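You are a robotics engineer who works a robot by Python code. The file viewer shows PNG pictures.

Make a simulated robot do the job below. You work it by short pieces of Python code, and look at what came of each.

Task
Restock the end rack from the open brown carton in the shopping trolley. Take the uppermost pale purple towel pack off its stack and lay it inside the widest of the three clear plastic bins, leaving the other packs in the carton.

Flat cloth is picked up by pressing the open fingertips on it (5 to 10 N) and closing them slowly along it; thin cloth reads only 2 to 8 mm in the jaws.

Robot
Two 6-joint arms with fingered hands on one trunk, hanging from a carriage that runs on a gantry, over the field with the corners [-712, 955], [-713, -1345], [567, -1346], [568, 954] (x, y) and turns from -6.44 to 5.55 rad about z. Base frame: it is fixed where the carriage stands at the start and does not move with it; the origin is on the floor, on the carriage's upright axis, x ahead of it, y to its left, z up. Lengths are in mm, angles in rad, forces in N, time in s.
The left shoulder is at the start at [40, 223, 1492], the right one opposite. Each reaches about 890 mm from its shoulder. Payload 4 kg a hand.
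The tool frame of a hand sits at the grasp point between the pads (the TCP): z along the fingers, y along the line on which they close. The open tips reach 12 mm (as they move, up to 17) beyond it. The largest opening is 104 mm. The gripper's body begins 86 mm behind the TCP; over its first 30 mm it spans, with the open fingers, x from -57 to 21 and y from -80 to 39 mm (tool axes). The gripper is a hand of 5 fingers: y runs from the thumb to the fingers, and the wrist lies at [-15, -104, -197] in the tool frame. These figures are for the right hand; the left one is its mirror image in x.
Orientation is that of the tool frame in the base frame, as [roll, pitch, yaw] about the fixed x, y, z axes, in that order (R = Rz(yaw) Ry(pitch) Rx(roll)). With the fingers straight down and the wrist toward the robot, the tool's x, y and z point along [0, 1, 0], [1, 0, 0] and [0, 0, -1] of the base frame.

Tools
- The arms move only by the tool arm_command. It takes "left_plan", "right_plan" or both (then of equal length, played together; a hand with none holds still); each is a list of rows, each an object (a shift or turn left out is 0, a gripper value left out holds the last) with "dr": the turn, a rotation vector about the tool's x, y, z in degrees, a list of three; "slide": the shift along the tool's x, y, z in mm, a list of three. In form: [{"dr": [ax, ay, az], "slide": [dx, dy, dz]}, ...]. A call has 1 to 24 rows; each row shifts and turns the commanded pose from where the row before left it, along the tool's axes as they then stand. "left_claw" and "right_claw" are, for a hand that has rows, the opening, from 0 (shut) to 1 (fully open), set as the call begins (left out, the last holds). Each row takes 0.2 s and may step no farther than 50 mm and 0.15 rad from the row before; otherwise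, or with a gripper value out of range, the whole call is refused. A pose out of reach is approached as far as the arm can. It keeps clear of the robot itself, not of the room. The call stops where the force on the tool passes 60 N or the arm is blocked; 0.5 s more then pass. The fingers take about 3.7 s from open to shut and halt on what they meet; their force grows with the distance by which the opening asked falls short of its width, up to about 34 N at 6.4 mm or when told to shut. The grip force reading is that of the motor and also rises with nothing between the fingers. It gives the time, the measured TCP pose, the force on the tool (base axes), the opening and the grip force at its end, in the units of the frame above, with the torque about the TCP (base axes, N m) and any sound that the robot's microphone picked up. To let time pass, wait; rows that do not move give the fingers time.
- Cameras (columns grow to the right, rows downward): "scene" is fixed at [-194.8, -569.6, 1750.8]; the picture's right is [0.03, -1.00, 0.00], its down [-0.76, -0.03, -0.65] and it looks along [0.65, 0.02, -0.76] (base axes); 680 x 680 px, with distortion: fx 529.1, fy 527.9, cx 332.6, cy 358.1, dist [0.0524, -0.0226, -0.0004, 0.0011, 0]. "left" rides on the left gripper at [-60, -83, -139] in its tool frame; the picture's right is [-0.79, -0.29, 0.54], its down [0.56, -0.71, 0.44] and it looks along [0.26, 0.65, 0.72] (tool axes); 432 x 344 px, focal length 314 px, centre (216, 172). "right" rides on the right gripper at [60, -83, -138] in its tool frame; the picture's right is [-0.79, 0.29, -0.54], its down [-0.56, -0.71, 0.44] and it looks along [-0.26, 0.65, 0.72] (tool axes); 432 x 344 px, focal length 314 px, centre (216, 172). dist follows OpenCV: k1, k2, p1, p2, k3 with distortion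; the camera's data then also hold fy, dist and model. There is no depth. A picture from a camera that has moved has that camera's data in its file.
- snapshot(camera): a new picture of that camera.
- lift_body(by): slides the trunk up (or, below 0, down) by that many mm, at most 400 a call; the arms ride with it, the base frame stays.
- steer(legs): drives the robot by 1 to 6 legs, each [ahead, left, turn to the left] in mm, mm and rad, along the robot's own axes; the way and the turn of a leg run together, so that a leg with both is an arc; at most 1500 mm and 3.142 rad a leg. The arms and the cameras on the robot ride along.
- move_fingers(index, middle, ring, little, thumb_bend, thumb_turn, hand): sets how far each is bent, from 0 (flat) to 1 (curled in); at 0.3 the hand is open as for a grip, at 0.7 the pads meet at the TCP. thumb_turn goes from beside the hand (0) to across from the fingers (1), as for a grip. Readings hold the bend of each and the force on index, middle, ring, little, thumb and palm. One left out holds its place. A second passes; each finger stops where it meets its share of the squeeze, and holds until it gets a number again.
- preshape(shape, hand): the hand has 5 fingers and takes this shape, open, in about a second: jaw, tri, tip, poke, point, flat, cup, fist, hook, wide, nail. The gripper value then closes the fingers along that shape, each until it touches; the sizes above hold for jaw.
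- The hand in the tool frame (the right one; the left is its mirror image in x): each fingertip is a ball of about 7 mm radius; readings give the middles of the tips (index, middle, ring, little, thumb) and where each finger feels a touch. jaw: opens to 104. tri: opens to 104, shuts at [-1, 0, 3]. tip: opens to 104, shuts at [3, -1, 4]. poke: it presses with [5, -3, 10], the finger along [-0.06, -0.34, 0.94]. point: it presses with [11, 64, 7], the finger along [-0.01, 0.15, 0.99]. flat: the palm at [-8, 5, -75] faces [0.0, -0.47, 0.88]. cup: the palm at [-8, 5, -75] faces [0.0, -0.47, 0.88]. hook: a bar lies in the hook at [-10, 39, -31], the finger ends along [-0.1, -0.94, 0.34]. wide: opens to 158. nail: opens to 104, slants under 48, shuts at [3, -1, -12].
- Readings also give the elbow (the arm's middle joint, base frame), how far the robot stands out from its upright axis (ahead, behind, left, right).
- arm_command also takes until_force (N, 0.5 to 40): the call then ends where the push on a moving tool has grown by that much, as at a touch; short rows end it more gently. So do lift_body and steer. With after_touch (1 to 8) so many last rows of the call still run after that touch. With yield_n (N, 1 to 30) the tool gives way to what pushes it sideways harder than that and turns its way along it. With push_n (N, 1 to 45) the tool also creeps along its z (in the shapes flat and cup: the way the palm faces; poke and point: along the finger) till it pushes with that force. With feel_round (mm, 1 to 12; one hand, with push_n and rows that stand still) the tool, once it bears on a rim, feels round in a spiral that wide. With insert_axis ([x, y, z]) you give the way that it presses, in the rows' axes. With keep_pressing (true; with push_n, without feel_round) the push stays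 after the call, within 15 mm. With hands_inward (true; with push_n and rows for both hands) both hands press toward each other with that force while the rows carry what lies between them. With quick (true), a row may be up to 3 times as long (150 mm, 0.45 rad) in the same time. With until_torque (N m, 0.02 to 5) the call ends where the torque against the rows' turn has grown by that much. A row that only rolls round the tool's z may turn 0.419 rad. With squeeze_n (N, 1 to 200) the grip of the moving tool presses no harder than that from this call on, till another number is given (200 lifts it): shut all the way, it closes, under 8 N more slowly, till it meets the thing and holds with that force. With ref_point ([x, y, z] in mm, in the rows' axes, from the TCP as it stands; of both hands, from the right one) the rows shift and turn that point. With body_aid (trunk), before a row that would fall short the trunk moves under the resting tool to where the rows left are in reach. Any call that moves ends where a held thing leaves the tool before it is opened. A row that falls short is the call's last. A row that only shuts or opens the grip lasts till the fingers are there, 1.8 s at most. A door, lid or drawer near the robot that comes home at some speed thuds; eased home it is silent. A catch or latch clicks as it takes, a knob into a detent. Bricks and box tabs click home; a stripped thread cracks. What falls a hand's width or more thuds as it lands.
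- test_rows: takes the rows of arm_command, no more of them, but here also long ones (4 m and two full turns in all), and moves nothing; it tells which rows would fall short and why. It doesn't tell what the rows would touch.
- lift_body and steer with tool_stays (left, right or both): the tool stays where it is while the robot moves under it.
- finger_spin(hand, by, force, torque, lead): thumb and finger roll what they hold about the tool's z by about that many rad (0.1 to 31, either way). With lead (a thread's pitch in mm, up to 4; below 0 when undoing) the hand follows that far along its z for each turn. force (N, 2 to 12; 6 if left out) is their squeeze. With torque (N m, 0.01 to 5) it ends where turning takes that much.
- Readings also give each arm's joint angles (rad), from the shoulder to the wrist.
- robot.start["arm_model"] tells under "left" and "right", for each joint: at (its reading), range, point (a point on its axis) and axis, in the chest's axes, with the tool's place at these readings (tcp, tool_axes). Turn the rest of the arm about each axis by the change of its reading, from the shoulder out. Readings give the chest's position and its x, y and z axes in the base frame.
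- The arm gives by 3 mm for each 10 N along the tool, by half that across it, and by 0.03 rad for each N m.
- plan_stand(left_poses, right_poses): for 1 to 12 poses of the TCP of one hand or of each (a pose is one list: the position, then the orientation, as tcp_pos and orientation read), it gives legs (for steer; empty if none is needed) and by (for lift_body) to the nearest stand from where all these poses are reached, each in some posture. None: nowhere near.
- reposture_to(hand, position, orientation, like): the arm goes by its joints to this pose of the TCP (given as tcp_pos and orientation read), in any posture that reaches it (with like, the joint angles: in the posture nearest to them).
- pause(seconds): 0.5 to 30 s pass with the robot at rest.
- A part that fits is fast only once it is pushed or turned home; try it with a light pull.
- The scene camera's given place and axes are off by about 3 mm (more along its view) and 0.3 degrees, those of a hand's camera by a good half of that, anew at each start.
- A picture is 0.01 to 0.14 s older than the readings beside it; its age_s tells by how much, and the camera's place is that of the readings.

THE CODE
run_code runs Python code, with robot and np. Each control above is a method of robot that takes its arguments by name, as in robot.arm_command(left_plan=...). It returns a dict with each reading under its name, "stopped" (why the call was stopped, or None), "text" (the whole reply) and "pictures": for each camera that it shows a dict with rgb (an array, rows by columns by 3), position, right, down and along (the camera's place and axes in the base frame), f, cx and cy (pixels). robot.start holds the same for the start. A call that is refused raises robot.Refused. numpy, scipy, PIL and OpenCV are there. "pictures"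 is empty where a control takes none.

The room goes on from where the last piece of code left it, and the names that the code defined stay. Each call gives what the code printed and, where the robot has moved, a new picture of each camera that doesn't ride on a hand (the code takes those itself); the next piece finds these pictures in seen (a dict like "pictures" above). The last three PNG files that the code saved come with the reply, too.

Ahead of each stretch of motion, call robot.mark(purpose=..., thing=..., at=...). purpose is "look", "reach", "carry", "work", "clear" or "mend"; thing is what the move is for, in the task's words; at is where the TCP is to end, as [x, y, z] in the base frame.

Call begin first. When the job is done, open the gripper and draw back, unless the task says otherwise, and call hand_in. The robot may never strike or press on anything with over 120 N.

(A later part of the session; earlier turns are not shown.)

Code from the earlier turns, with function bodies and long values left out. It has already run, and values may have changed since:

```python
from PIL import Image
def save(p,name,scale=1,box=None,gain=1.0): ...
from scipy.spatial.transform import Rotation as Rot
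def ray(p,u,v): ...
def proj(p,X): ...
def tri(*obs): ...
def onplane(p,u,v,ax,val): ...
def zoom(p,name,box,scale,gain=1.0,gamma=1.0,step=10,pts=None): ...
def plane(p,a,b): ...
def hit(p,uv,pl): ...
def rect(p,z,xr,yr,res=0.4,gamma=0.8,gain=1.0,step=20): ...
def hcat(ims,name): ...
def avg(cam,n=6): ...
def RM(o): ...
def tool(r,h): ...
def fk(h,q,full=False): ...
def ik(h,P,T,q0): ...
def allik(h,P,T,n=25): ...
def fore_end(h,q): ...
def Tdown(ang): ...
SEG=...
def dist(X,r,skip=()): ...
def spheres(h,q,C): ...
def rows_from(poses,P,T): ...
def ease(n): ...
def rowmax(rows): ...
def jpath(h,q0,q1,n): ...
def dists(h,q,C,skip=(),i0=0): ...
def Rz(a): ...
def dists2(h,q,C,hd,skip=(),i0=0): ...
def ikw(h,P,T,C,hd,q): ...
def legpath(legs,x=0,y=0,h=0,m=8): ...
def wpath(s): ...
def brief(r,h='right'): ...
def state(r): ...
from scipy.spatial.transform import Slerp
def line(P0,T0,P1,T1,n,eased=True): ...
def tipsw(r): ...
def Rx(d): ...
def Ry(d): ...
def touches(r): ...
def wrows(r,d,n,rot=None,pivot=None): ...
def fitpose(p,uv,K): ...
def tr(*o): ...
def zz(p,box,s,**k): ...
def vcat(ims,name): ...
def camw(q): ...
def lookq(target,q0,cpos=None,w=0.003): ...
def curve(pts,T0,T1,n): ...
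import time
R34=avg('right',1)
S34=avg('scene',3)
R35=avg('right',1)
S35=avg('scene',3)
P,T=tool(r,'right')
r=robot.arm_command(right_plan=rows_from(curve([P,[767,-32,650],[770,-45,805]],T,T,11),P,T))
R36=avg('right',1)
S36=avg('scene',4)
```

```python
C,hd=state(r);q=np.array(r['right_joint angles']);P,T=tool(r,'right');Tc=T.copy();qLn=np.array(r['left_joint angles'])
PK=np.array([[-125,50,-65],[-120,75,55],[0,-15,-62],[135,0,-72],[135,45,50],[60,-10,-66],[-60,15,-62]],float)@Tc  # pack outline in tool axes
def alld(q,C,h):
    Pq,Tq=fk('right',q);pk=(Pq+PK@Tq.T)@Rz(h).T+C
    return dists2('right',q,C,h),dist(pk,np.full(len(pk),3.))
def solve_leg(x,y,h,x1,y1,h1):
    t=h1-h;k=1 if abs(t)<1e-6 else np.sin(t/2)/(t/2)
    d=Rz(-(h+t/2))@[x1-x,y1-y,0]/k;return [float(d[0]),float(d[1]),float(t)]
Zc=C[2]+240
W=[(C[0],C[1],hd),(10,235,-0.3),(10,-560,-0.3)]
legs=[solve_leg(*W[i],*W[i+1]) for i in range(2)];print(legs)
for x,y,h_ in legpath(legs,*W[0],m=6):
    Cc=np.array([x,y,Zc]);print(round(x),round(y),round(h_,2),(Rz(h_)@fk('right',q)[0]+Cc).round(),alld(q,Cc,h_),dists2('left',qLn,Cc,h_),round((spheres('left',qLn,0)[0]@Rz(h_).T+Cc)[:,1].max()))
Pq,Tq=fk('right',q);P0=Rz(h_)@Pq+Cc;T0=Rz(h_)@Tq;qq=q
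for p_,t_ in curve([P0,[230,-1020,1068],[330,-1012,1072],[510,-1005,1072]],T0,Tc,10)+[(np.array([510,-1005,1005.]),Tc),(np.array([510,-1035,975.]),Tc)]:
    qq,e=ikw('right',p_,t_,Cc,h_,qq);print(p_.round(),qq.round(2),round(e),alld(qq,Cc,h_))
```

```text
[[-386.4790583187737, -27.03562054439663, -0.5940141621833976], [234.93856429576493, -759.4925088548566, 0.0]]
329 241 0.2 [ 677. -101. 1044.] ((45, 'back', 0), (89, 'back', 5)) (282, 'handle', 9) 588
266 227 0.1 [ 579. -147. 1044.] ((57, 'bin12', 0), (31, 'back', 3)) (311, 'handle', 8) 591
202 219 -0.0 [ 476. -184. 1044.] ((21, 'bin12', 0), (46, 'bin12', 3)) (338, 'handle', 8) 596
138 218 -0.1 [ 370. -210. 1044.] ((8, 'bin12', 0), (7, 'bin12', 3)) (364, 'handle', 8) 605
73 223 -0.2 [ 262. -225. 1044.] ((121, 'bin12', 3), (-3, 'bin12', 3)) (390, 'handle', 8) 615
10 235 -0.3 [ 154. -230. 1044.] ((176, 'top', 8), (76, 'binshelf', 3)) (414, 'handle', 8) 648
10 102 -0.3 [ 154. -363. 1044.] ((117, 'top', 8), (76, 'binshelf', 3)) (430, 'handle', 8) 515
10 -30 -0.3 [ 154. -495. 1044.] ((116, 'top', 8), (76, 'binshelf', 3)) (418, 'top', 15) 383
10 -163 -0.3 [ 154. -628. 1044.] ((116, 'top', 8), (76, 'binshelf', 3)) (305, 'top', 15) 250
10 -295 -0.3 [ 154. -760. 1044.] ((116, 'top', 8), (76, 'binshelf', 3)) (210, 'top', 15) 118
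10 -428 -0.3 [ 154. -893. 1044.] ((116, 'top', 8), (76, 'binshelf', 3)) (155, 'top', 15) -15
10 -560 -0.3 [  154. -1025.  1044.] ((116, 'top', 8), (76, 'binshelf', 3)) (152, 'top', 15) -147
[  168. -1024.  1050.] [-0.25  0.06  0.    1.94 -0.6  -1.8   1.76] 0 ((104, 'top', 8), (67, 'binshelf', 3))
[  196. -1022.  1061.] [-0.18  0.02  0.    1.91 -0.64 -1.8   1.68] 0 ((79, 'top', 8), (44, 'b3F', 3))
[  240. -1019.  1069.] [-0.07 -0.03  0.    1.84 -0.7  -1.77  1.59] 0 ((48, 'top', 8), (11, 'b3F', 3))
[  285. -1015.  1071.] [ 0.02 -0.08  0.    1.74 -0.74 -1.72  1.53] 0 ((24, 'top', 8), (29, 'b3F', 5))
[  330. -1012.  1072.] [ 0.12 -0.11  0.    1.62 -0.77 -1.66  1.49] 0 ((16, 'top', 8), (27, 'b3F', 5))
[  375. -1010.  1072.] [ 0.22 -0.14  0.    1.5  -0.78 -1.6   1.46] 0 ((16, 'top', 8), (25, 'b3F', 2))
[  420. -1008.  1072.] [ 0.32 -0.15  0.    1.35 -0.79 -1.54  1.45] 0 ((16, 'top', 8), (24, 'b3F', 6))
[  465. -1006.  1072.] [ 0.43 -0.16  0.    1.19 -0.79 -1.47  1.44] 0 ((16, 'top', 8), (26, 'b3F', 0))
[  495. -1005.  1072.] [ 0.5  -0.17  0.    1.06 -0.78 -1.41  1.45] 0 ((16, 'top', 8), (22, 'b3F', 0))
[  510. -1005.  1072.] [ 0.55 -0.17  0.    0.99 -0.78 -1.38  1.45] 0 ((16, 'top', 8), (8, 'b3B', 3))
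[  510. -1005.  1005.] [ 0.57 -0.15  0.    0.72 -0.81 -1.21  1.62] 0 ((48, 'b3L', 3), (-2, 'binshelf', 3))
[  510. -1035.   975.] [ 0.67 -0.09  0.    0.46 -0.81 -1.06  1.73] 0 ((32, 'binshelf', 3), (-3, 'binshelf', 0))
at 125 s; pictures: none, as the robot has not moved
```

```python
print(PK.min(0),PK.max(0),len(PK))
g=dist.__globals__
for k in ('BOX','BOXES','OBS','boxes'):
    if k in g: print(k,g[k])
S=avg('scene',3);Rr=avg('right',3)
Image.fromarray(S['rgb'].astype(np.uint8)).resize((1020,1020)).save('s.png')
Image.fromarray(Rr['rgb'].astype(np.uint8)).resize((864,688)).save('r.png')
```

```text
[-128.25938502  -74.47508706  -61.65906493] [137.37134297  14.59147232  78.91690613] 7
BOX {'binshelf': ((334, -1166, 888), (740, -265, 932)), 'top': ((336, -1166, 1352), (740, -264, 1700)), 'fanshelf': ((334, -1166, 470), (740, -265, 560)), 'scratcher': ((520, -420, 505), (600, -155, 540)), 'low': ((260, -1166, 0), (740, -215, 260)), 'back': ((705, -1200, 0), (800, -208, 1700)), 'bin12': ((375, -640, 932), (680, -272, 1049)), 'b3L': ((419, -888, 932), (660, -884, 1049)), 'b3R': ((419, -1142, 932), (660, -1137, 1049)), 'b3B': ((656, -1142, 932), (661, -884, 1049)), 'b3F': ((360, -1142, 932), (365, -884, 983))}
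at 129 s; pictures: s.png, r.png
```

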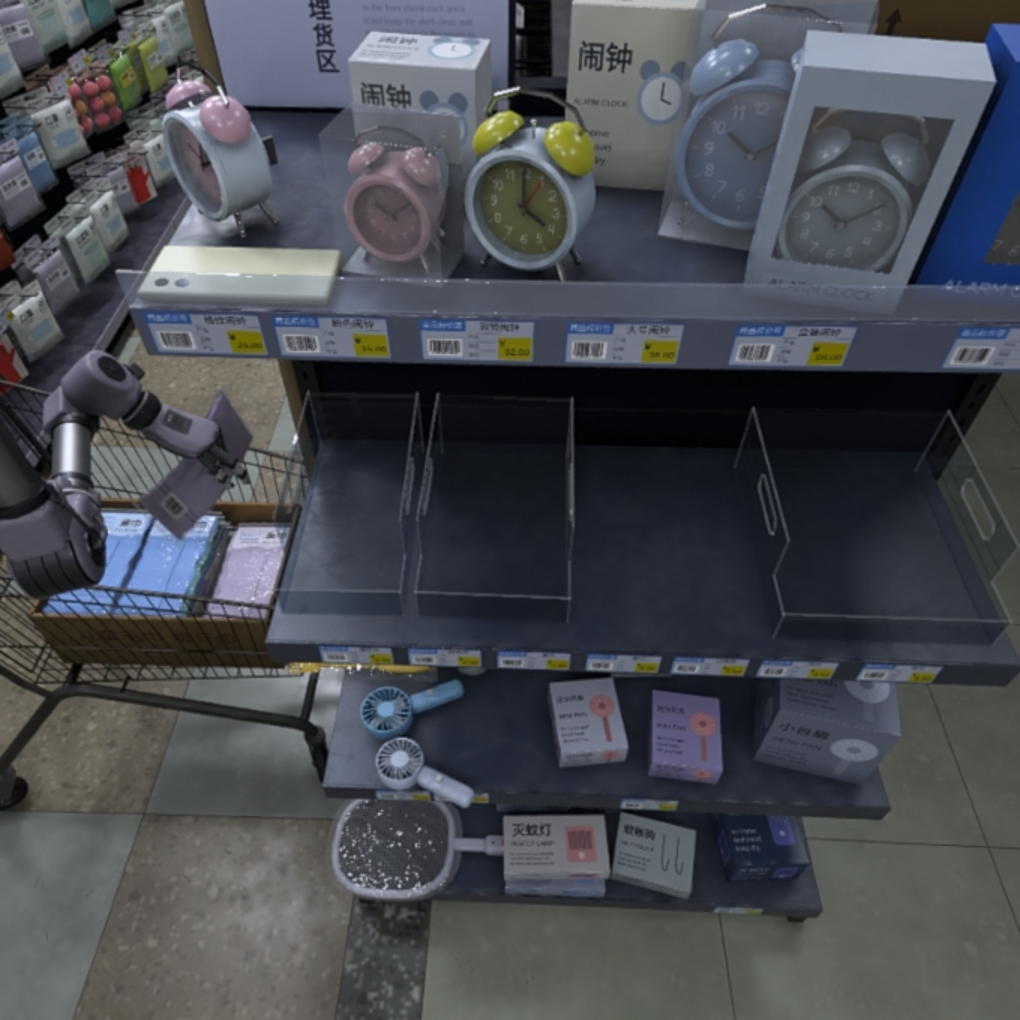

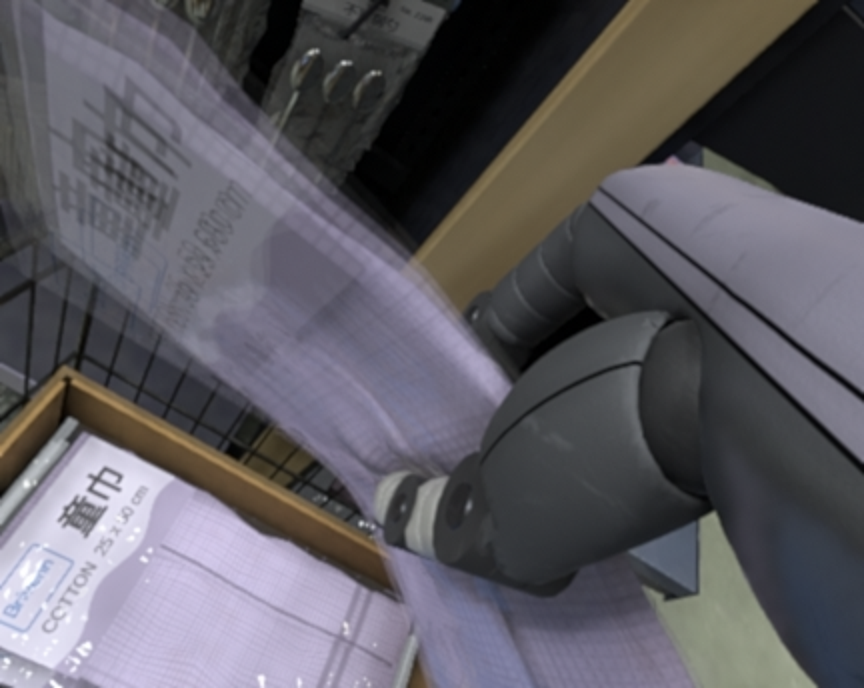

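```python
ims=[]
for i in range(3):
    s=robot.snapshot(camera='right');ims.append(s['pictures']['right']['rgb']);print(s['text'][-80:],s['right_bend'],s['right_fingertips'])
Image.fromarray(np.hstack(ims).astype(np.uint8)).resize((1728,459)).save('r.png')
s2=robot.snapshot(camera='scene');zoom(s2['pictures']['scene'],'s.png',(20,220,220,420),5,gain=1.3)
```

```text
Traceback (most recent call last):
  File "code74", line 4, in <module>
    s=robot.snapshot(camera='right');ims.append(s['pictures']['right']['rgb']);print(s['text'][-80:],s['right_bend'],s['right_fingertips'])
                                                                                                     ~^^^^^^^^^^^^^^
KeyError: 'right_bend'
at 131 s; pictures: none, as the robot has not moved
```

```python
for i in range(2):
    s=robot.snapshot(camera='right');ims.append(s['pictures']['right']['rgb'])
Image.fromarray(np.hstack(ims).astype(np.uint8)).resize((1728,459)).save('r.png')
s2=robot.snapshot(camera='scene');zoom(s2['pictures']['scene'],'s.png',(20,220,220,420),5,gain=1.3)
```

```text
at 131 s; pictures: r.png, s.png
```

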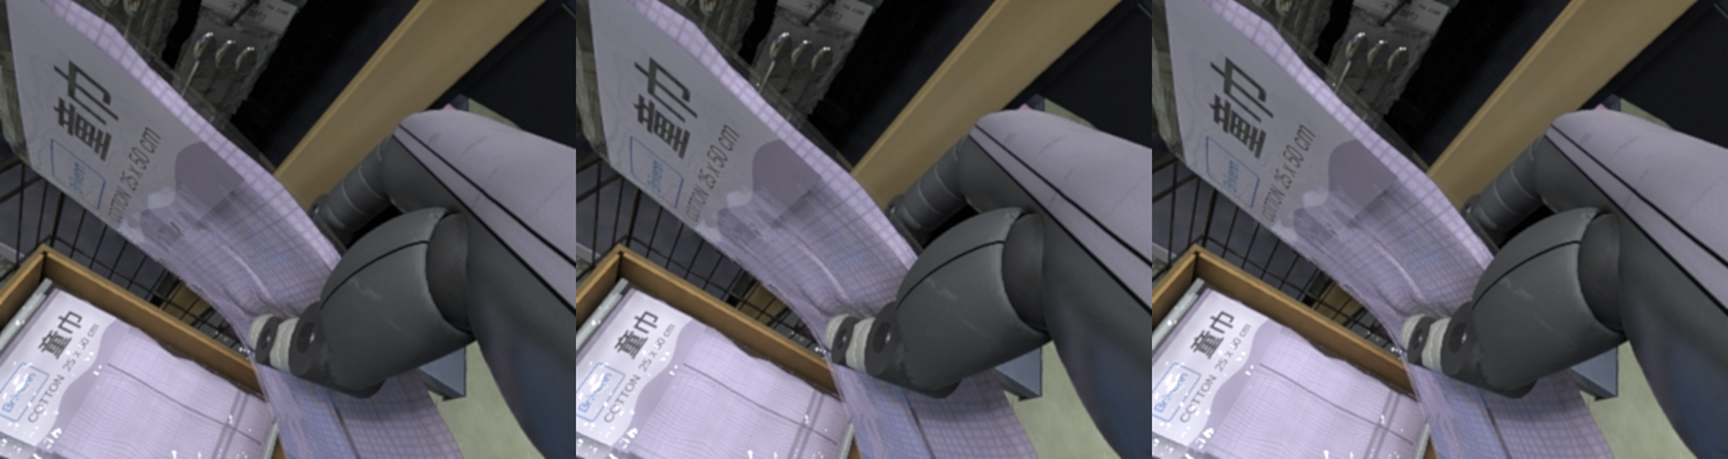

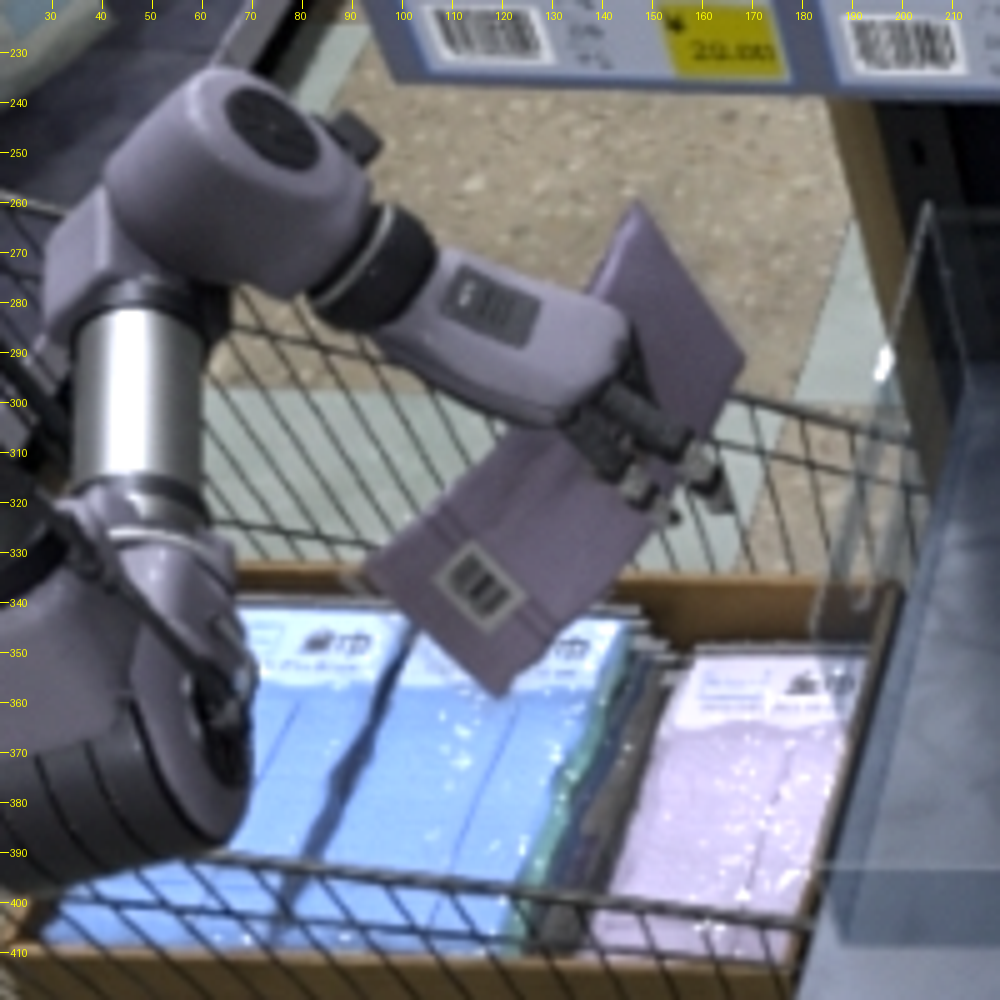

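```python
C,hd=state(r);q=np.array(r['right_joint angles']);qL=np.array(r['left_joint angles'])
print(SEG)
def evalroute(W,z,verbose=False):
    legs=[solve_leg(*W[i],*W[i+1]) for i in range(len(W)-1)]
    path=legpath(legs,*W[0],m=16)
    a=min((alld(q,np.array([x,y,z]),h)[0] for x,y,h in path),key=lambda t:t[0])
    b=min((alld(q,np.array([x,y,z]),h)[1] for x,y,h in path),key=lambda t:t[0])
    l=min((dists2('left',qL,np.array([x,y,z]),h) for x,y,h in path),key=lambda t:t[0])
    if verbose:
        for x,y,h in path[::2]: print(round(x),round(y),round(h,2),alld(q,np.array([x,y,z]),h))
    return legs,a,b,l
z=C[2]+240
for W in ([(C[0],C[1],hd),(10,300,-.3),(10,-560,-.3)],
          [(C[0],C[1],hd),(10,260,-.15),(10,-560,-.3)],
          [(C[0],C[1],hd),(20,240,-.1),(10,-560,-.3)],
          [(C[0],C[1],hd),(0,260,-.2),(10,-560,-.3)],
          [(C[0],C[1],hd),(130,255,0.03),(10,110,-.3),(10,-560,-.3)],
          [(C[0],C[1],hd),(110,260,-0.03),(10,130,-.3),(10,-560,-.3)],
          [(C[0],C[1],hd),(110,260,-0.03),(10,130,-.35),(10,-560,-.3)]):
    print(np.round(W,2).tolist(),evalroute(W,z)[1:])
for dz in range(0,241,60): print(dz,alld(q,C+[0,0,dz],hd))
```

```text
{'rim': ((585, -190, 655), (530, 560, 860)), 'front': ((585, -190, 660), (915, -190, 660)), 'frame': ((545, -150, 150), (495, 540, 150)), 'side': ((590, -160, 400), (540, 520, 400)), 'handle': ((480, 620, 950), (1000, 620, 950)), 'post': ((500, 540, 100), (520, 580, 950))}
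[[390.9, 260.5, 0.29], [10.0, 300.0, -0.3], [10.0, -560.0, -0.3]] ((41, 'bin12', 0), (35, 'bin12', 3), (152, 'top', 15))
[[390.9, 260.5, 0.29], [10.0, 260.0, -0.15], [10.0, -560.0, -0.3]] ((41, 'bin12', 0), (29, 'bin12', 3), (149, 'top', 15))
[[390.9, 260.5, 0.29], [20.0, 240.0, -0.1], [10.0, -560.0, -0.3]] ((33, 'bin12', 0), (-3, 'bin12', 3), (147, 'top', 15))
[[390.9, 260.5, 0.29], [0.0, 260.0, -0.2], [10.0, -560.0, -0.3]] ((30, 'bin12', 0), (26, 'bin12', 3), (151, 'top', 15))
[[390.9, 260.5, 0.29], [130.0, 255.0, 0.03], [10.0, 110.0, -0.3], [10.0, -560.0, -0.3]] ((20, 'bin12', 0), (-3, 'bin12', 3), (152, 'top', 15))
[[390.9, 260.5, 0.29], [110.0, 260.0, -0.03], [10.0, 130.0, -0.3], [10.0, -560.0, -0.3]] ((43, 'bin12', 0), (-3, 'bin12', 3), (152, 'top', 15))
[[390.9, 260.5, 0.29], [110.0, 260.0, -0.03], [10.0, 130.0, -0.35], [10.0, -560.0, -0.3]] ((44, 'bin12', 0), (-3, 'bin12', 3), (152, 'top', 15))
0 ((95, 'back', 1), (70, 'rim', 0))
60 ((95, 'back', 1), (105, 'rim', 0))
120 ((95, 'back', 1), (145, 'back', 2))
180 ((95, 'back', 1), (145, 'back', 2))
240 ((95, 'back', 1), (145, 'back', 2))
at 131 s; pictures: none, as the robot has not moved
```

```python
for W in ([(C[0],C[1],hd),(10,330,-.3),(10,-560,-.3)],
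          [(C[0],C[1],hd),(10,330,-.2),(10,-560,-.3)],
          [(C[0],C[1],hd),(10,350,-.25),(10,-560,-.3)],
          [(C[0],C[1],hd),(-10,320,-.2),(10,-560,-.3)],
          [(C[0],C[1],hd),(10,360,-.3),(10,-560,-.3)]):
    print(np.round(W,2).tolist(),evalroute(W,z))
evalroute([(C[0],C[1],hd),(10,340,-.25),(10,-560,-.3)],z,True)
print(PK.round())
```

```text
[[390.9, 260.5, 0.29], [10.0, 330.0, -0.3], [10.0, -560.0, -0.3]] ([[-386.7676088462311, 69.37516595792331, -0.5940141621833976], [263.0129839285922, -850.2494753217892, 0.0]], (60, 'bin12', 0), (60, 'back', 3), (152, 'top', 15))
[[390.9, 260.5, 0.29], [10.0, 330.0, -0.2], [10.0, -560.0, -0.3]] ([[-381.076727160053, 88.21594545181226, -0.49401416218339766], [220.28129613761482, -862.6914651704556, -0.09999999999999998]], (67, 'back', 0), (41, 'binshelf', 3), (150, 'top', 15))
[[390.9, 260.5, 0.29], [10.0, 350.0, -0.25], [10.0, -560.0, -0.3]] ([[-383.55050532955494, 99.07739060525486, -0.5440141621833976], [247.1334548938219, -875.8981663828395, -0.04999999999999999]], (68, 'back', 0), (56, 'binshelf', 3), (151, 'top', 15))
[[390.9, 260.5, 0.29], [-10.0, 320.0, -0.2], [10.0, -560.0, -0.3]] ([[-401.7339505406328, 79.0741093071166, -0.49401416218339766], [237.1925504545058, -848.0481611542118, -0.09999999999999998]], (67, 'back', 0), (50, 'binshelf', 3), (152, 'top', 15))
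[[390.9, 260.5, 0.29], [10.0, 360.0, -0.3], [10.0, -560.0, -0.3]] ([[-386.8587300654282, 99.82067748497171, -0.5940141621833976], [271.8785901284324, -878.9095699955574, 0.0]], (68, 'back', 0), (71, 'back', 3), (152, 'top', 15))
366 259 0.26 ((82, 'back', 0), (132, 'back', 2))
317 259 0.19 ((67, 'back', 0), (106, 'back', 5))
268 263 0.12 ((102, 'bin12', 0), (80, 'back', 3))
219 270 0.06 ((88, 'bin12', 0), (80, 'back', 3))
171 280 -0.01 ((79, 'bin12', 0), (103, 'bin12', 3))
124 293 -0.08 ((78, 'bin12', 0), (90, 'bin12', 3))
77 309 -0.15 ((123, 'bin12', 0), (83, 'bin12', 3))
32 329 -0.22 ((188, 'binshelf', 0), (84, 'binshelf', 3))
11 284 -0.25 ((200, 'bin12', 6), (59, 'binshelf', 3))
13 171 -0.26 ((130, 'top', 8), (56, 'binshelf', 3))
15 59 -0.27 ((103, 'top', 8), (57, 'binshelf', 3))
16 -54 -0.27 ((104, 'top', 8), (59, 'binshelf', 3))
16 -166 -0.28 ((106, 'top', 8), (62, 'binshelf', 3))
15 -279 -0.28 ((108, 'top', 8), (65, 'binshelf', 3))
13 -391 -0.29 ((111, 'top', 8), (69, 'binshelf', 3))
11 -504 -0.3 ((114, 'top', 8), (74, 'binshelf', 3))
[[-128.  -50.   58.]
 [-117.  -74.  -62.]
 [  -3.   15.   62.]
 [ 131.   -1.   79.]
 [ 137.  -45.  -43.]
 [  56.    9.   69.]
 [ -63.  -15.   59.]]
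at 131 s; pictures: none, as the robot has not moved
```

```python
W=[(C[0],C[1],hd),(10,335,-.3),(10,-560,-.3)]
legs,a,b,l=evalroute(W,z);print(legs,a,b,l)
X,rr=spheres('left',qL,0)
print(np.c_[X,rr].round())
for x,y,h in legpath(legs,*W[0],m=8)[:10]:
    Xw=X@Rz(h).T+[x,y,z];i=(Xw[:,1]+rr).argmax();print(round(x),round(y),round(h,2),Xw[i].round(),round(Xw[i,1]+rr[i]))
```

```text
[[-386.7827957160972, 74.44941787909805, -0.5940141621833976], [264.4905849618989, -855.0261577674172, 0.0]] (63, 'bin12', 0) (61, 'back', 3) (152, 'top', 15)
[[-316.  298. -790.    9.]
 [-342.  309. -759.    9.]
 [-346.  325. -733.    9.]
 [-259.  233. -710.    9.]
 [-254.  344. -707.   45.]
 [-202.  346. -669.   45.]
 [-132.  320. -703.   25.]
 [-136.  368. -618.   48.]
 [-114.  377. -601.   45.]
 [-110.  312. -624.   44.]
 [-112.  303. -555.   40.]
 [-113.  294. -485.   50.]
 [-115.  286. -416.   55.]
 [ -87.  271. -317.   65.]
 [ -24.  247. -159.   60.]
 [  40.  223.    0.   70.]]
342 257 0.22 [149. 600. 942.] 645
293 258 0.15 [126. 614. 942.] 659
243 262 0.07 [103. 629. 942.] 674
195 269 -0.0 [ 82. 646. 942.] 691
147 280 -0.08 [ 63. 665. 942.] 710
100 295 -0.15 [ 45. 685. 942.] 730
54 313 -0.23 [ 28. 706. 942.] 751
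10 335 -0.3 [-131.  739.  836.] 784
10 223 -0.3 [-131.  627.  836.] 672
10 111 -0.3 [-131.  515.  836.] 560
at 131 s; pictures: none, as the robot has not moved
```

```python
robot.mark(purpose='carry',thing='uppermost pale purple towel pack',at=[505,-1005,1005])
r=robot.lift_body(by=240);brief(r)
p1=robot.snapshot(camera='right')['pictures']['right']
C,hd=state(r)
W=[(C[0],C[1],hd),(10,325,-.3),(10,-560,-.3)]
legs=[solve_leg(*W[i],*W[i+1]) for i in range(2)]
print(legs)
Image.fromarray(p1['rgb'].astype(np.uint8)).resize((864,688)).save('r.png')
```

```text
t 134.7 stopped None
  tcp_pos [769.1, -45.2, 1042.9]
  orientation [3.136, -0.05, 0.0]
  force [-0.4, 0.1, 0.7]
  ft_torque [-0.02, -0.02, 0.02]
  grip_width 0.9
  gripper_force 0.1
  bend [0.71, 0.73, 0.24, 0.35, 0.68, 1.0]
  finger forces [0.0, 0.0, 0.2, 0.1, 0.1, 0.0]
  fingertips [[5.9, 6.5, 2.8], [-9.8, 0.3, -1.7], [-31.3, 67.3, -3.0], [-54.1, 51.4, -15.6], [1.3, -9.4, 2.9]]
  joint angles [-0.284, 0.082, 0.0, 1.943, -0.571, -1.796, 1.808]
  base [394.5, 257.5, 0.296] chest [391.1, 260.3, 1543.2]
[[-386.95599952800654, 64.5032766388009, -0.5940141621833976], [261.5353828952855, -845.4727928761612, 0.0]]
at 135 s; pictures: scene, r.png
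```

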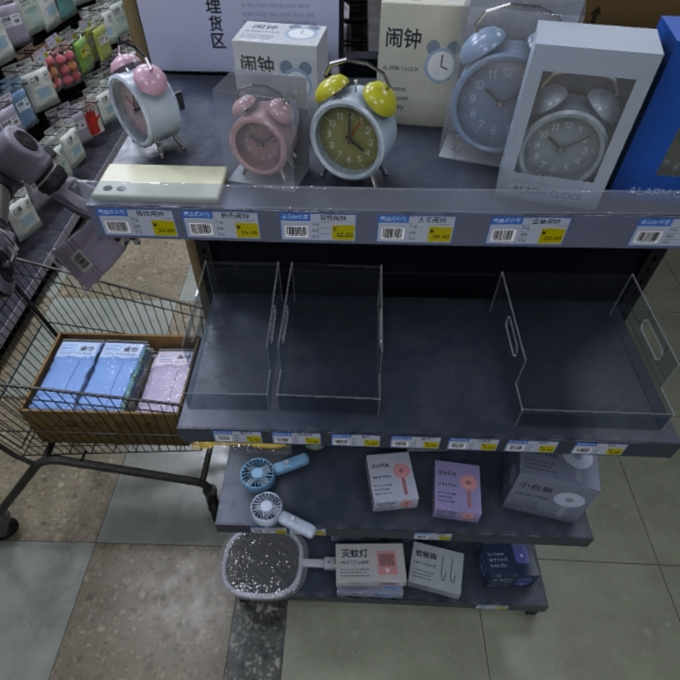

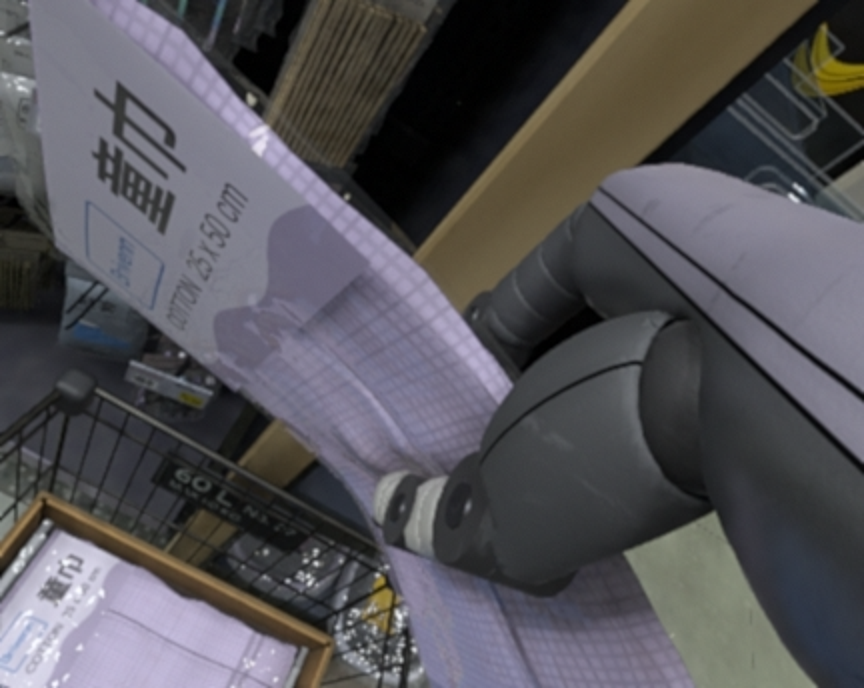

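```python
r=robot.steer(legs=[[float(v) for v in l] for l in legs]);brief(r);print(r['text'][-400:])
p2=robot.snapshot(camera='right')['pictures']['right']
Image.fromarray(p2['rgb'].astype(np.uint8)).resize((864,688)).save('r.png')
```

```text
t 144.1 stopped None
  tcp_pos [151.2, -1040.2, 1043.7]
  orientation [3.134, -0.051, -0.583]
  force [0.3, 0.6, 0.4]
  ft_torque [0.01, 0.04, -0.02]
  grip_width 0.8
  gripper_force 0.0
  bend [0.71, 0.73, 0.24, 0.35, 0.68, 1.0]
  finger forces [0.0, 0.0, 0.1, 0.0, 0.0, 0.1]
  fingertips [[5.9, 6.5, 2.8], [-9.8, 0.3, -1.7], [-31.3, 67.3, -3.0], [-54.1, 51.4, -15.6], [1.0, -9.1, 1.4]]
  joint angles [-0.284, 0.082, 0.0, 1.944, -0.571, -1.798, 1.806]
  base [3.2, -576.6, -0.289] chest [2.2, -577.5, 1542.2]
[-54.1, 51.4, -15.6], [1.0, -9.1, 1.4]]
right_joint angles: [-0.284, 0.082, 0.0, 1.944, -0.571, -1.798, 1.806]
right_elbow: [-95.6, -811.4, 1206.9]
trunk travel left (down, up): [-715.0, 85.0]
robot x, y, heading: [3.2, -576.6, -0.289]
stands out: [374.0, 356.0, 421.0, 468.0]
chest position: [2.2, -577.5, 1542.2]
chest axes: [[0.959, -0.2833, -0.0001], [0.2833, 0.959, 0.0004], [0.0, -0.0004, 1.0]]
at 145 s; pictures: scene, r.png
```

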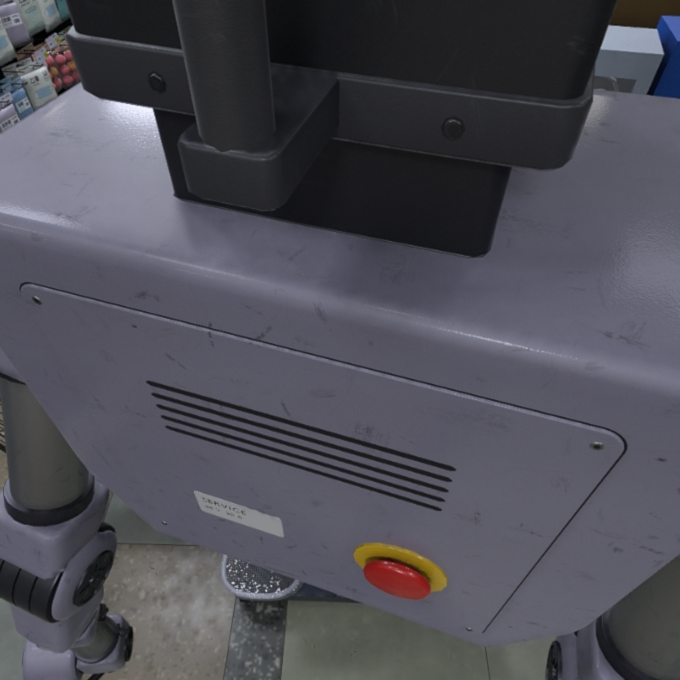

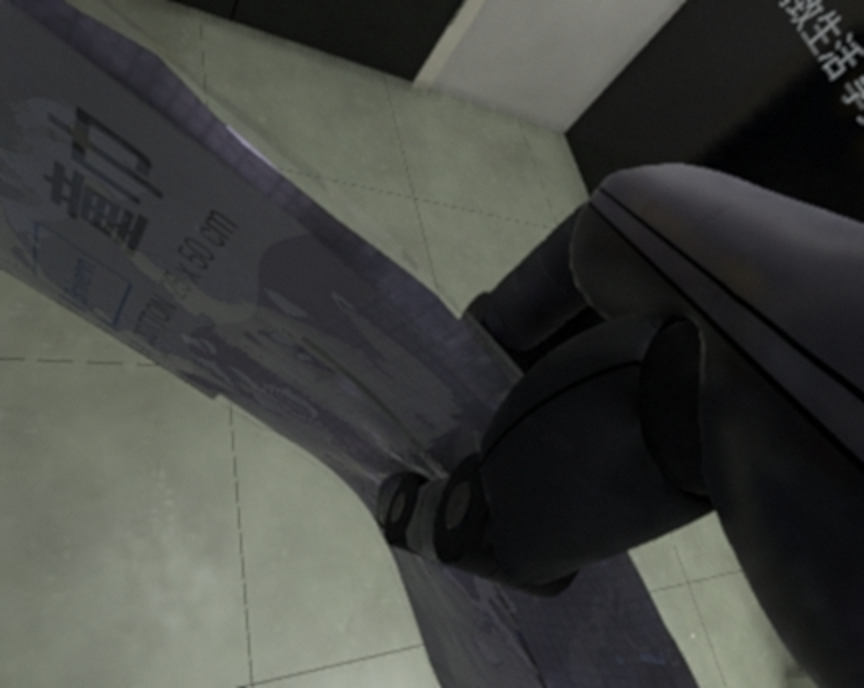

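```python
C,hd=state(r);q=np.array(r['right_joint angles']);P,T=tool(r,'right')
print(Tc.round(3))
poses=curve([P,(225,-1018,1067),(330,-1002,1072),(508,-998,1070)],T,Tc,18)
# finish the turn earlier, before the far end enters the bin
sl=Slerp([0,1],Rot.from_matrix([T,Tc]))
def sm(s): s=np.clip(s,0,1);return s*s*(3-2*s)
poses=[(p,sl(sm((i+1)/12)).as_matrix()) for i,(p,t) in enumerate(poses)]
qq=q.copy()
for p,t in poses:
    qq,e=ikw('right',p,t,C,hd,qq);print(p.round(),round(e,1),qq.round(2),alld(qq,C,hd))
rows=rows_from(poses,P,T);print(rowmax(rows))
print(robot.test_rows(right_plan=rows)['text'])
pl=robot.snapshot(camera='left')['pictures']['left'];Image.fromarray(pl['rgb'].astype(np.uint8)).save('l.png')
```

```text
[[ 0.999 -0.001  0.052]
 [-0.001 -1.    -0.007]
 [ 0.052  0.007 -0.999]]
[  158. -1038.  1047.] 0.0 [-0.27  0.06  0.    1.94 -0.59 -1.8   1.78] ((114, 'top', 8), (73, 'binshelf', 3))
[  172. -1033.  1052.] 0.0 [-0.24  0.03  0.    1.94 -0.63 -1.79  1.73] ((102, 'top', 8), (64, 'binshelf', 3))
[  192. -1026.  1060.] 0.0 [-0.2  -0.02  0.    1.92 -0.68 -1.78  1.66] ((86, 'top', 8), (46, 'b3F', 3))
[  214. -1021.  1065.] 0.0 [-0.15 -0.06  0.    1.9  -0.72 -1.75  1.59] ((71, 'top', 8), (23, 'b3F', 3))
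[  235. -1016.  1068.] 0.0 [-0.12 -0.09  0.    1.87 -0.75 -1.71  1.53] ((59, 'top', 8), (10, 'b3F', 3))
[  257. -1011.  1069.] 0.0 [-0.08 -0.12  0.    1.84 -0.77 -1.66  1.47] ((48, 'top', 8), (23, 'b3F', 3))
[  280. -1007.  1071.] 0.0 [-0.04 -0.14  0.    1.81 -0.79 -1.62  1.41] ((38, 'top', 8), (29, 'b3F', 5))
[  303. -1004.  1072.] 0.0 [-0.   -0.16  0.    1.76 -0.8  -1.58  1.36] ((28, 'top', 8), (20, 'b3F', 5))
[  326. -1002.  1072.] 0.0 [ 0.04 -0.17  0.    1.72 -0.8  -1.55  1.32] ((21, 'top', 8), (27, 'b3F', 5))
[  348. -1001.  1072.] 0.0 [ 0.09 -0.18  0.    1.66 -0.8  -1.52  1.29] ((17, 'top', 8), (27, 'b3F', 2))
[  371. -1000.  1072.] 0.0 [ 0.14 -0.19  0.    1.59 -0.8  -1.49  1.28] ((16, 'top', 8), (25, 'b3F', 2))
[  394. -1000.  1072.] 0.0 [ 0.2  -0.19  0.    1.52 -0.8  -1.48  1.29] ((16, 'top', 8), (35, 'b3F', 6))
[ 416. -999. 1072.] 0.0 [ 0.26 -0.2   0.    1.43 -0.81 -1.47  1.32] ((16, 'top', 8), (24, 'b3F', 6))
[ 439. -999. 1072.] 0.0 [ 0.32 -0.2   0.    1.34 -0.81 -1.46  1.35] ((16, 'top', 8), (27, 'b3F', 6))
[ 462. -998. 1071.] 0.0 [ 0.39 -0.2   0.    1.23 -0.81 -1.44  1.39] ((17, 'top', 8), (30, 'b3F', 0))
[ 485. -998. 1071.] 0.0 [ 0.46 -0.2   0.    1.12 -0.81 -1.42  1.43] ((17, 'top', 8), (20, 'b3F', 0))
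[ 500. -998. 1070.] 0.0 [ 0.51 -0.2   0.    1.04 -0.81 -1.41  1.46] ((18, 'top', 8), (18, 'b3B', 3))
[ 508. -998. 1070.] 0.0 [ 0.53 -0.2   0.    1.   -0.81 -1.4   1.48] ((18, 'top', 8), (10, 'b3B', 3))
(np.float64(23.113588528150075), np.float64(0.07208297041865414))
right hand would fall short: row 13 (row 13: the arm would meet the robot's body; short by 6.0 mm and 0.0 rad; another posture of the arm reaches the last pose; with body_aid the robot looks for a place from which the rows are in reach)
right fingertips at the last pose, as now bent (base frame): [[515.0, -1005.0, 1068.0], [498.0, -1000.0, 1072.0], [476.0, -1066.0, 1072.0], [454.0, -1049.0, 1084.0], [510.0, -990.0, 1069.0]]
at 145 s; pictures: scene, l.png
```

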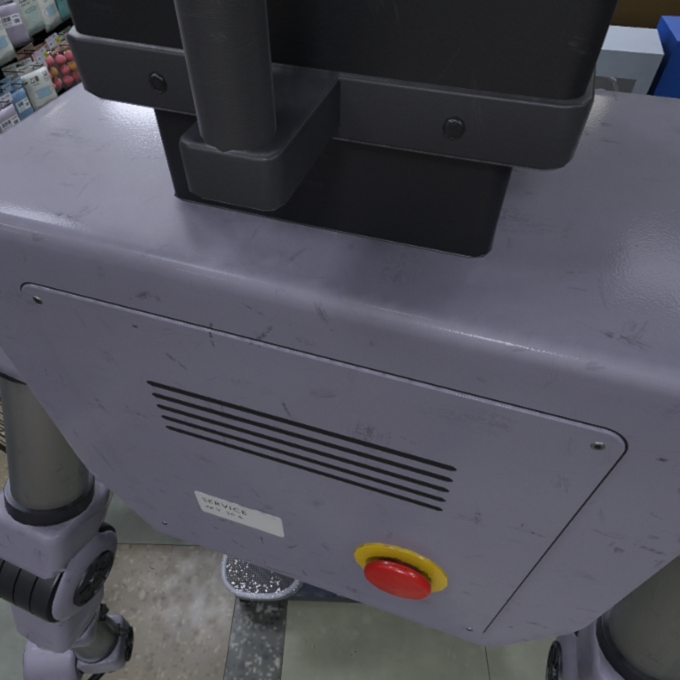

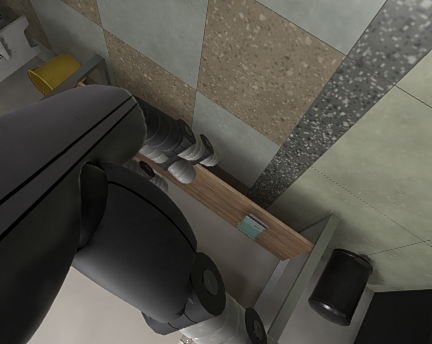

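```python
poses=curve([P,(220,-1024,1069),(330,-1014,1073),(508,-1008,1068)],T,Tc,18)
poses=[(p,sl(sm((i+1)/12)).as_matrix()) for i,(p,t) in enumerate(poses)]
extra=[(np.array(v,float),Tc) for v in [(508,-1002,1030),(508,-1000,1000),(508,-1015,975),(508,-1030,960),(508,-1048,965)]]
qq=q.copy()
for p,t in poses+extra:
    qq,e=ikw('right',p,t,C,hd,qq);print(p.round(),round(e,1),qq.round(2),alld(qq,C,hd))
rows=rows_from(poses,P,T);print(rowmax(rows))
print(robot.test_rows(right_plan=rows_from(poses+extra,P,T))['text'])
```

```text
[  158. -1038.  1047.] 0.0 [-0.27  0.06  0.    1.94 -0.59 -1.8   1.78] ((113, 'top', 8), (73, 'binshelf', 3))
[  172. -1034.  1054.] 0.0 [-0.24  0.03  0.    1.94 -0.63 -1.8   1.73] ((102, 'top', 8), (65, 'binshelf', 3))
[  192. -1029.  1063.] 0.0 [-0.19 -0.01  0.    1.93 -0.67 -1.79  1.66] ((84, 'top', 8), (46, 'b3F', 3))
[  213. -1025.  1068.] 0.0 [-0.15 -0.04  0.    1.91 -0.71 -1.76  1.59] ((70, 'top', 8), (24, 'b3F', 3))
[  235. -1022.  1070.] 0.0 [-0.11 -0.07  0.    1.88 -0.73 -1.72  1.53] ((58, 'top', 8), (12, 'b3F', 3))
[  258. -1019.  1071.] 0.0 [-0.07 -0.09  0.    1.84 -0.75 -1.67  1.47] ((47, 'top', 8), (24, 'b3F', 3))
[  280. -1017.  1072.] 0.0 [-0.03 -0.11  0.    1.8  -0.76 -1.63  1.41] ((36, 'top', 8), (30, 'b3F', 5))
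[  303. -1016.  1073.] 0.0 [ 0.01 -0.13  0.    1.76 -0.76 -1.59  1.36] ((27, 'top', 8), (21, 'b3F', 5))
[  326. -1014.  1073.] 0.0 [ 0.05 -0.14  0.    1.71 -0.76 -1.55  1.32] ((20, 'top', 8), (28, 'b3F', 5))
[  349. -1013.  1073.] 0.0 [ 0.1  -0.15  0.    1.65 -0.76 -1.52  1.29] ((15, 'top', 8), (27, 'b3F', 2))
[  372. -1012.  1073.] 0.0 [ 0.15 -0.16  0.    1.59 -0.77 -1.5   1.28] ((15, 'top', 8), (26, 'b3F', 2))
[  394. -1011.  1073.] 0.0 [ 0.21 -0.16  0.    1.51 -0.77 -1.49  1.29] ((15, 'top', 8), (35, 'b3F', 6))
[  417. -1010.  1072.] 0.0 [ 0.27 -0.17  0.    1.42 -0.78 -1.47  1.32] ((16, 'top', 8), (24, 'b3F', 6))
[  440. -1009.  1071.] 0.0 [ 0.33 -0.18  0.    1.33 -0.79 -1.46  1.35] ((16, 'top', 8), (27, 'b3F', 6))
[  462. -1009.  1071.] 0.0 [ 0.4  -0.18  0.    1.22 -0.79 -1.44  1.39] ((17, 'top', 8), (29, 'b3F', 0))
[  485. -1008.  1069.] 0.0 [ 0.47 -0.18  0.    1.11 -0.8  -1.42  1.43] ((18, 'top', 8), (18, 'b3F', 0))
[  500. -1008.  1068.] 0.0 [ 0.52 -0.18  0.    1.03 -0.8  -1.4   1.46] ((19, 'top', 8), (18, 'b3B', 3))
[  508. -1008.  1068.] 0.0 [ 0.54 -0.18  0.    0.98 -0.8  -1.39  1.48] ((20, 'top', 8), (10, 'b3B', 3))
[  508. -1002.  1030.] 0.0 [ 0.55 -0.18  0.    0.85 -0.82 -1.3   1.57] ((45, 'b3L', 3), (10, 'b3B', 3))
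[  508. -1000.  1000.] 0.0 [ 0.57 -0.17  0.    0.71 -0.84 -1.21  1.66] ((43, 'b3L', 3), (-3, 'binshelf', 3))
[  508. -1015.   975.] 0.0 [ 0.62 -0.14  0.    0.53 -0.84 -1.11  1.75] ((32, 'binshelf', 3), (-3, 'binshelf', 0))
[  508. -1030.   960.] 0.0 [ 0.69 -0.11  0.    0.35 -0.86 -1.02  1.82] ((17, 'binshelf', 3), (-3, 'binshelf', 0))
[  508. -1048.   965.] 0.0 [ 0.71 -0.08  0.    0.34 -0.84 -1.01  1.8 ] ((21, 'b3R', 1), (-3, 'binshelf', 0))
(np.float64(23.13516143126825), np.float64(0.07208297041865414))
every row is in reach
right fingertips at the last pose, as now bent (base frame): [[515.0, -1055.0, 963.0], [499.0, -1050.0, 967.0], [477.0, -1116.0, 967.0], [454.0, -1100.0, 979.0], [510.0, -1040.0, 963.0]]
at 145 s; pictures: scene
```

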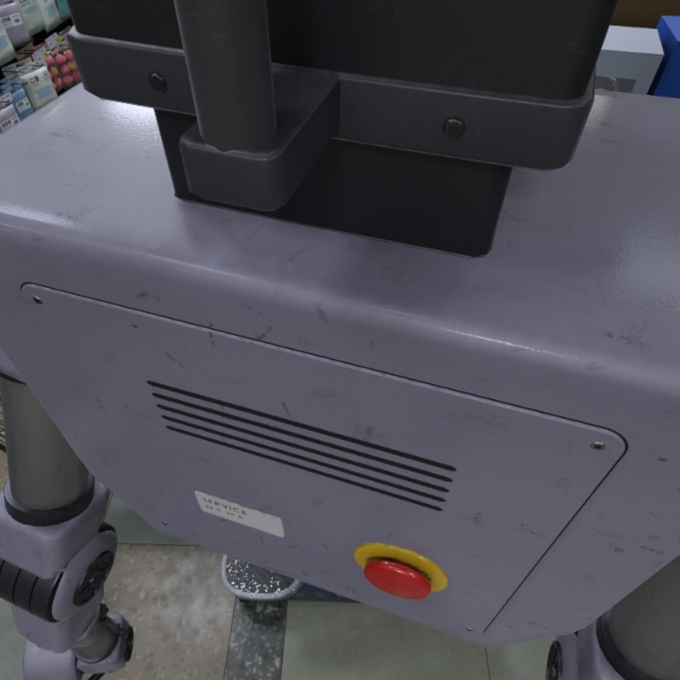

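```python
robot.mark(purpose='carry',thing='uppermost pale purple towel pack',at=[508,-1020,965])
r=robot.arm_command(right_plan=rows[:7]);brief(r)
p3=r['pictures'].get('right') or robot.snapshot(camera='right')['pictures']['right']
if r['stopped'] is None:
    r=robot.arm_command(right_plan=rows[7:],until_force=8);brief(r)
p4=robot.snapshot(camera='right')['pictures']['right']
def big(p,g=1.0,gm=0.7): return (np.clip((p['rgb']/255.)**gm*g,0,1)*255).astype(np.uint8)
Image.fromarray(big(p3)).resize((864,688),Image.BICUBIC).save('r0.png')
Image.fromarray(big(p4)).resize((1296,1032),Image.BICUBIC).save('r.png')
```

```text
t 146.8 stopped None
  tcp_pos [281.8, -1015.4, 1073.1]
  orientation [3.135, -0.052, -0.219]
  force [0.0, -0.9, -0.9]
  ft_torque [0.01, 0.01, 0.03]
  grip_width 0.8
  gripper_force 0.1
  bend [0.71, 0.73, 0.24, 0.35, 0.68, 1.0]
  finger forces [0.1, 0.0, 0.0, 0.1, 0.1, 0.0]
  fingertips [[5.9, 6.5, 2.8], [-9.8, 0.3, -1.7], [-31.3, 67.3, -3.0], [-54.1, 51.4, -15.6], [1.0, -9.1, 1.4]]
  joint angles [-0.031, -0.119, 0.0, 1.805, -0.766, -1.63, 1.407]
  base [3.2, -576.9, -0.289] chest [2.2, -577.9, 1542.3]
t 156.7 stopped None
  tcp_pos [508.7, -1007.4, 1068.9]
  orientation [3.135, -0.054, -0.001]
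  force [-0.8, 0.0, -0.3]
  ft_torque [0.04, -0.03, 0.02]
  grip_width 1.3
  gripper_force 0.2
  bend [0.71, 0.73, 0.24, 0.35, 0.68, 1.0]
  finger forces [0.0, 0.0, 0.1, 0.1, 0.1, 0.0]
  fingertips [[5.9, 6.5, 2.8], [-9.8, 0.3, -1.7], [-31.3, 67.3, -3.0], [-54.1, 51.4, -15.6], [1.2, -8.9, 3.1]]
  joint angles [0.543, -0.18, 0.0, 0.984, -0.798, -1.386, 1.477]
  base [3.2, -576.9, -0.289] chest [2.4, -577.8, 1542.3]
at 157 s; pictures: scene, r0.png, r.png
```

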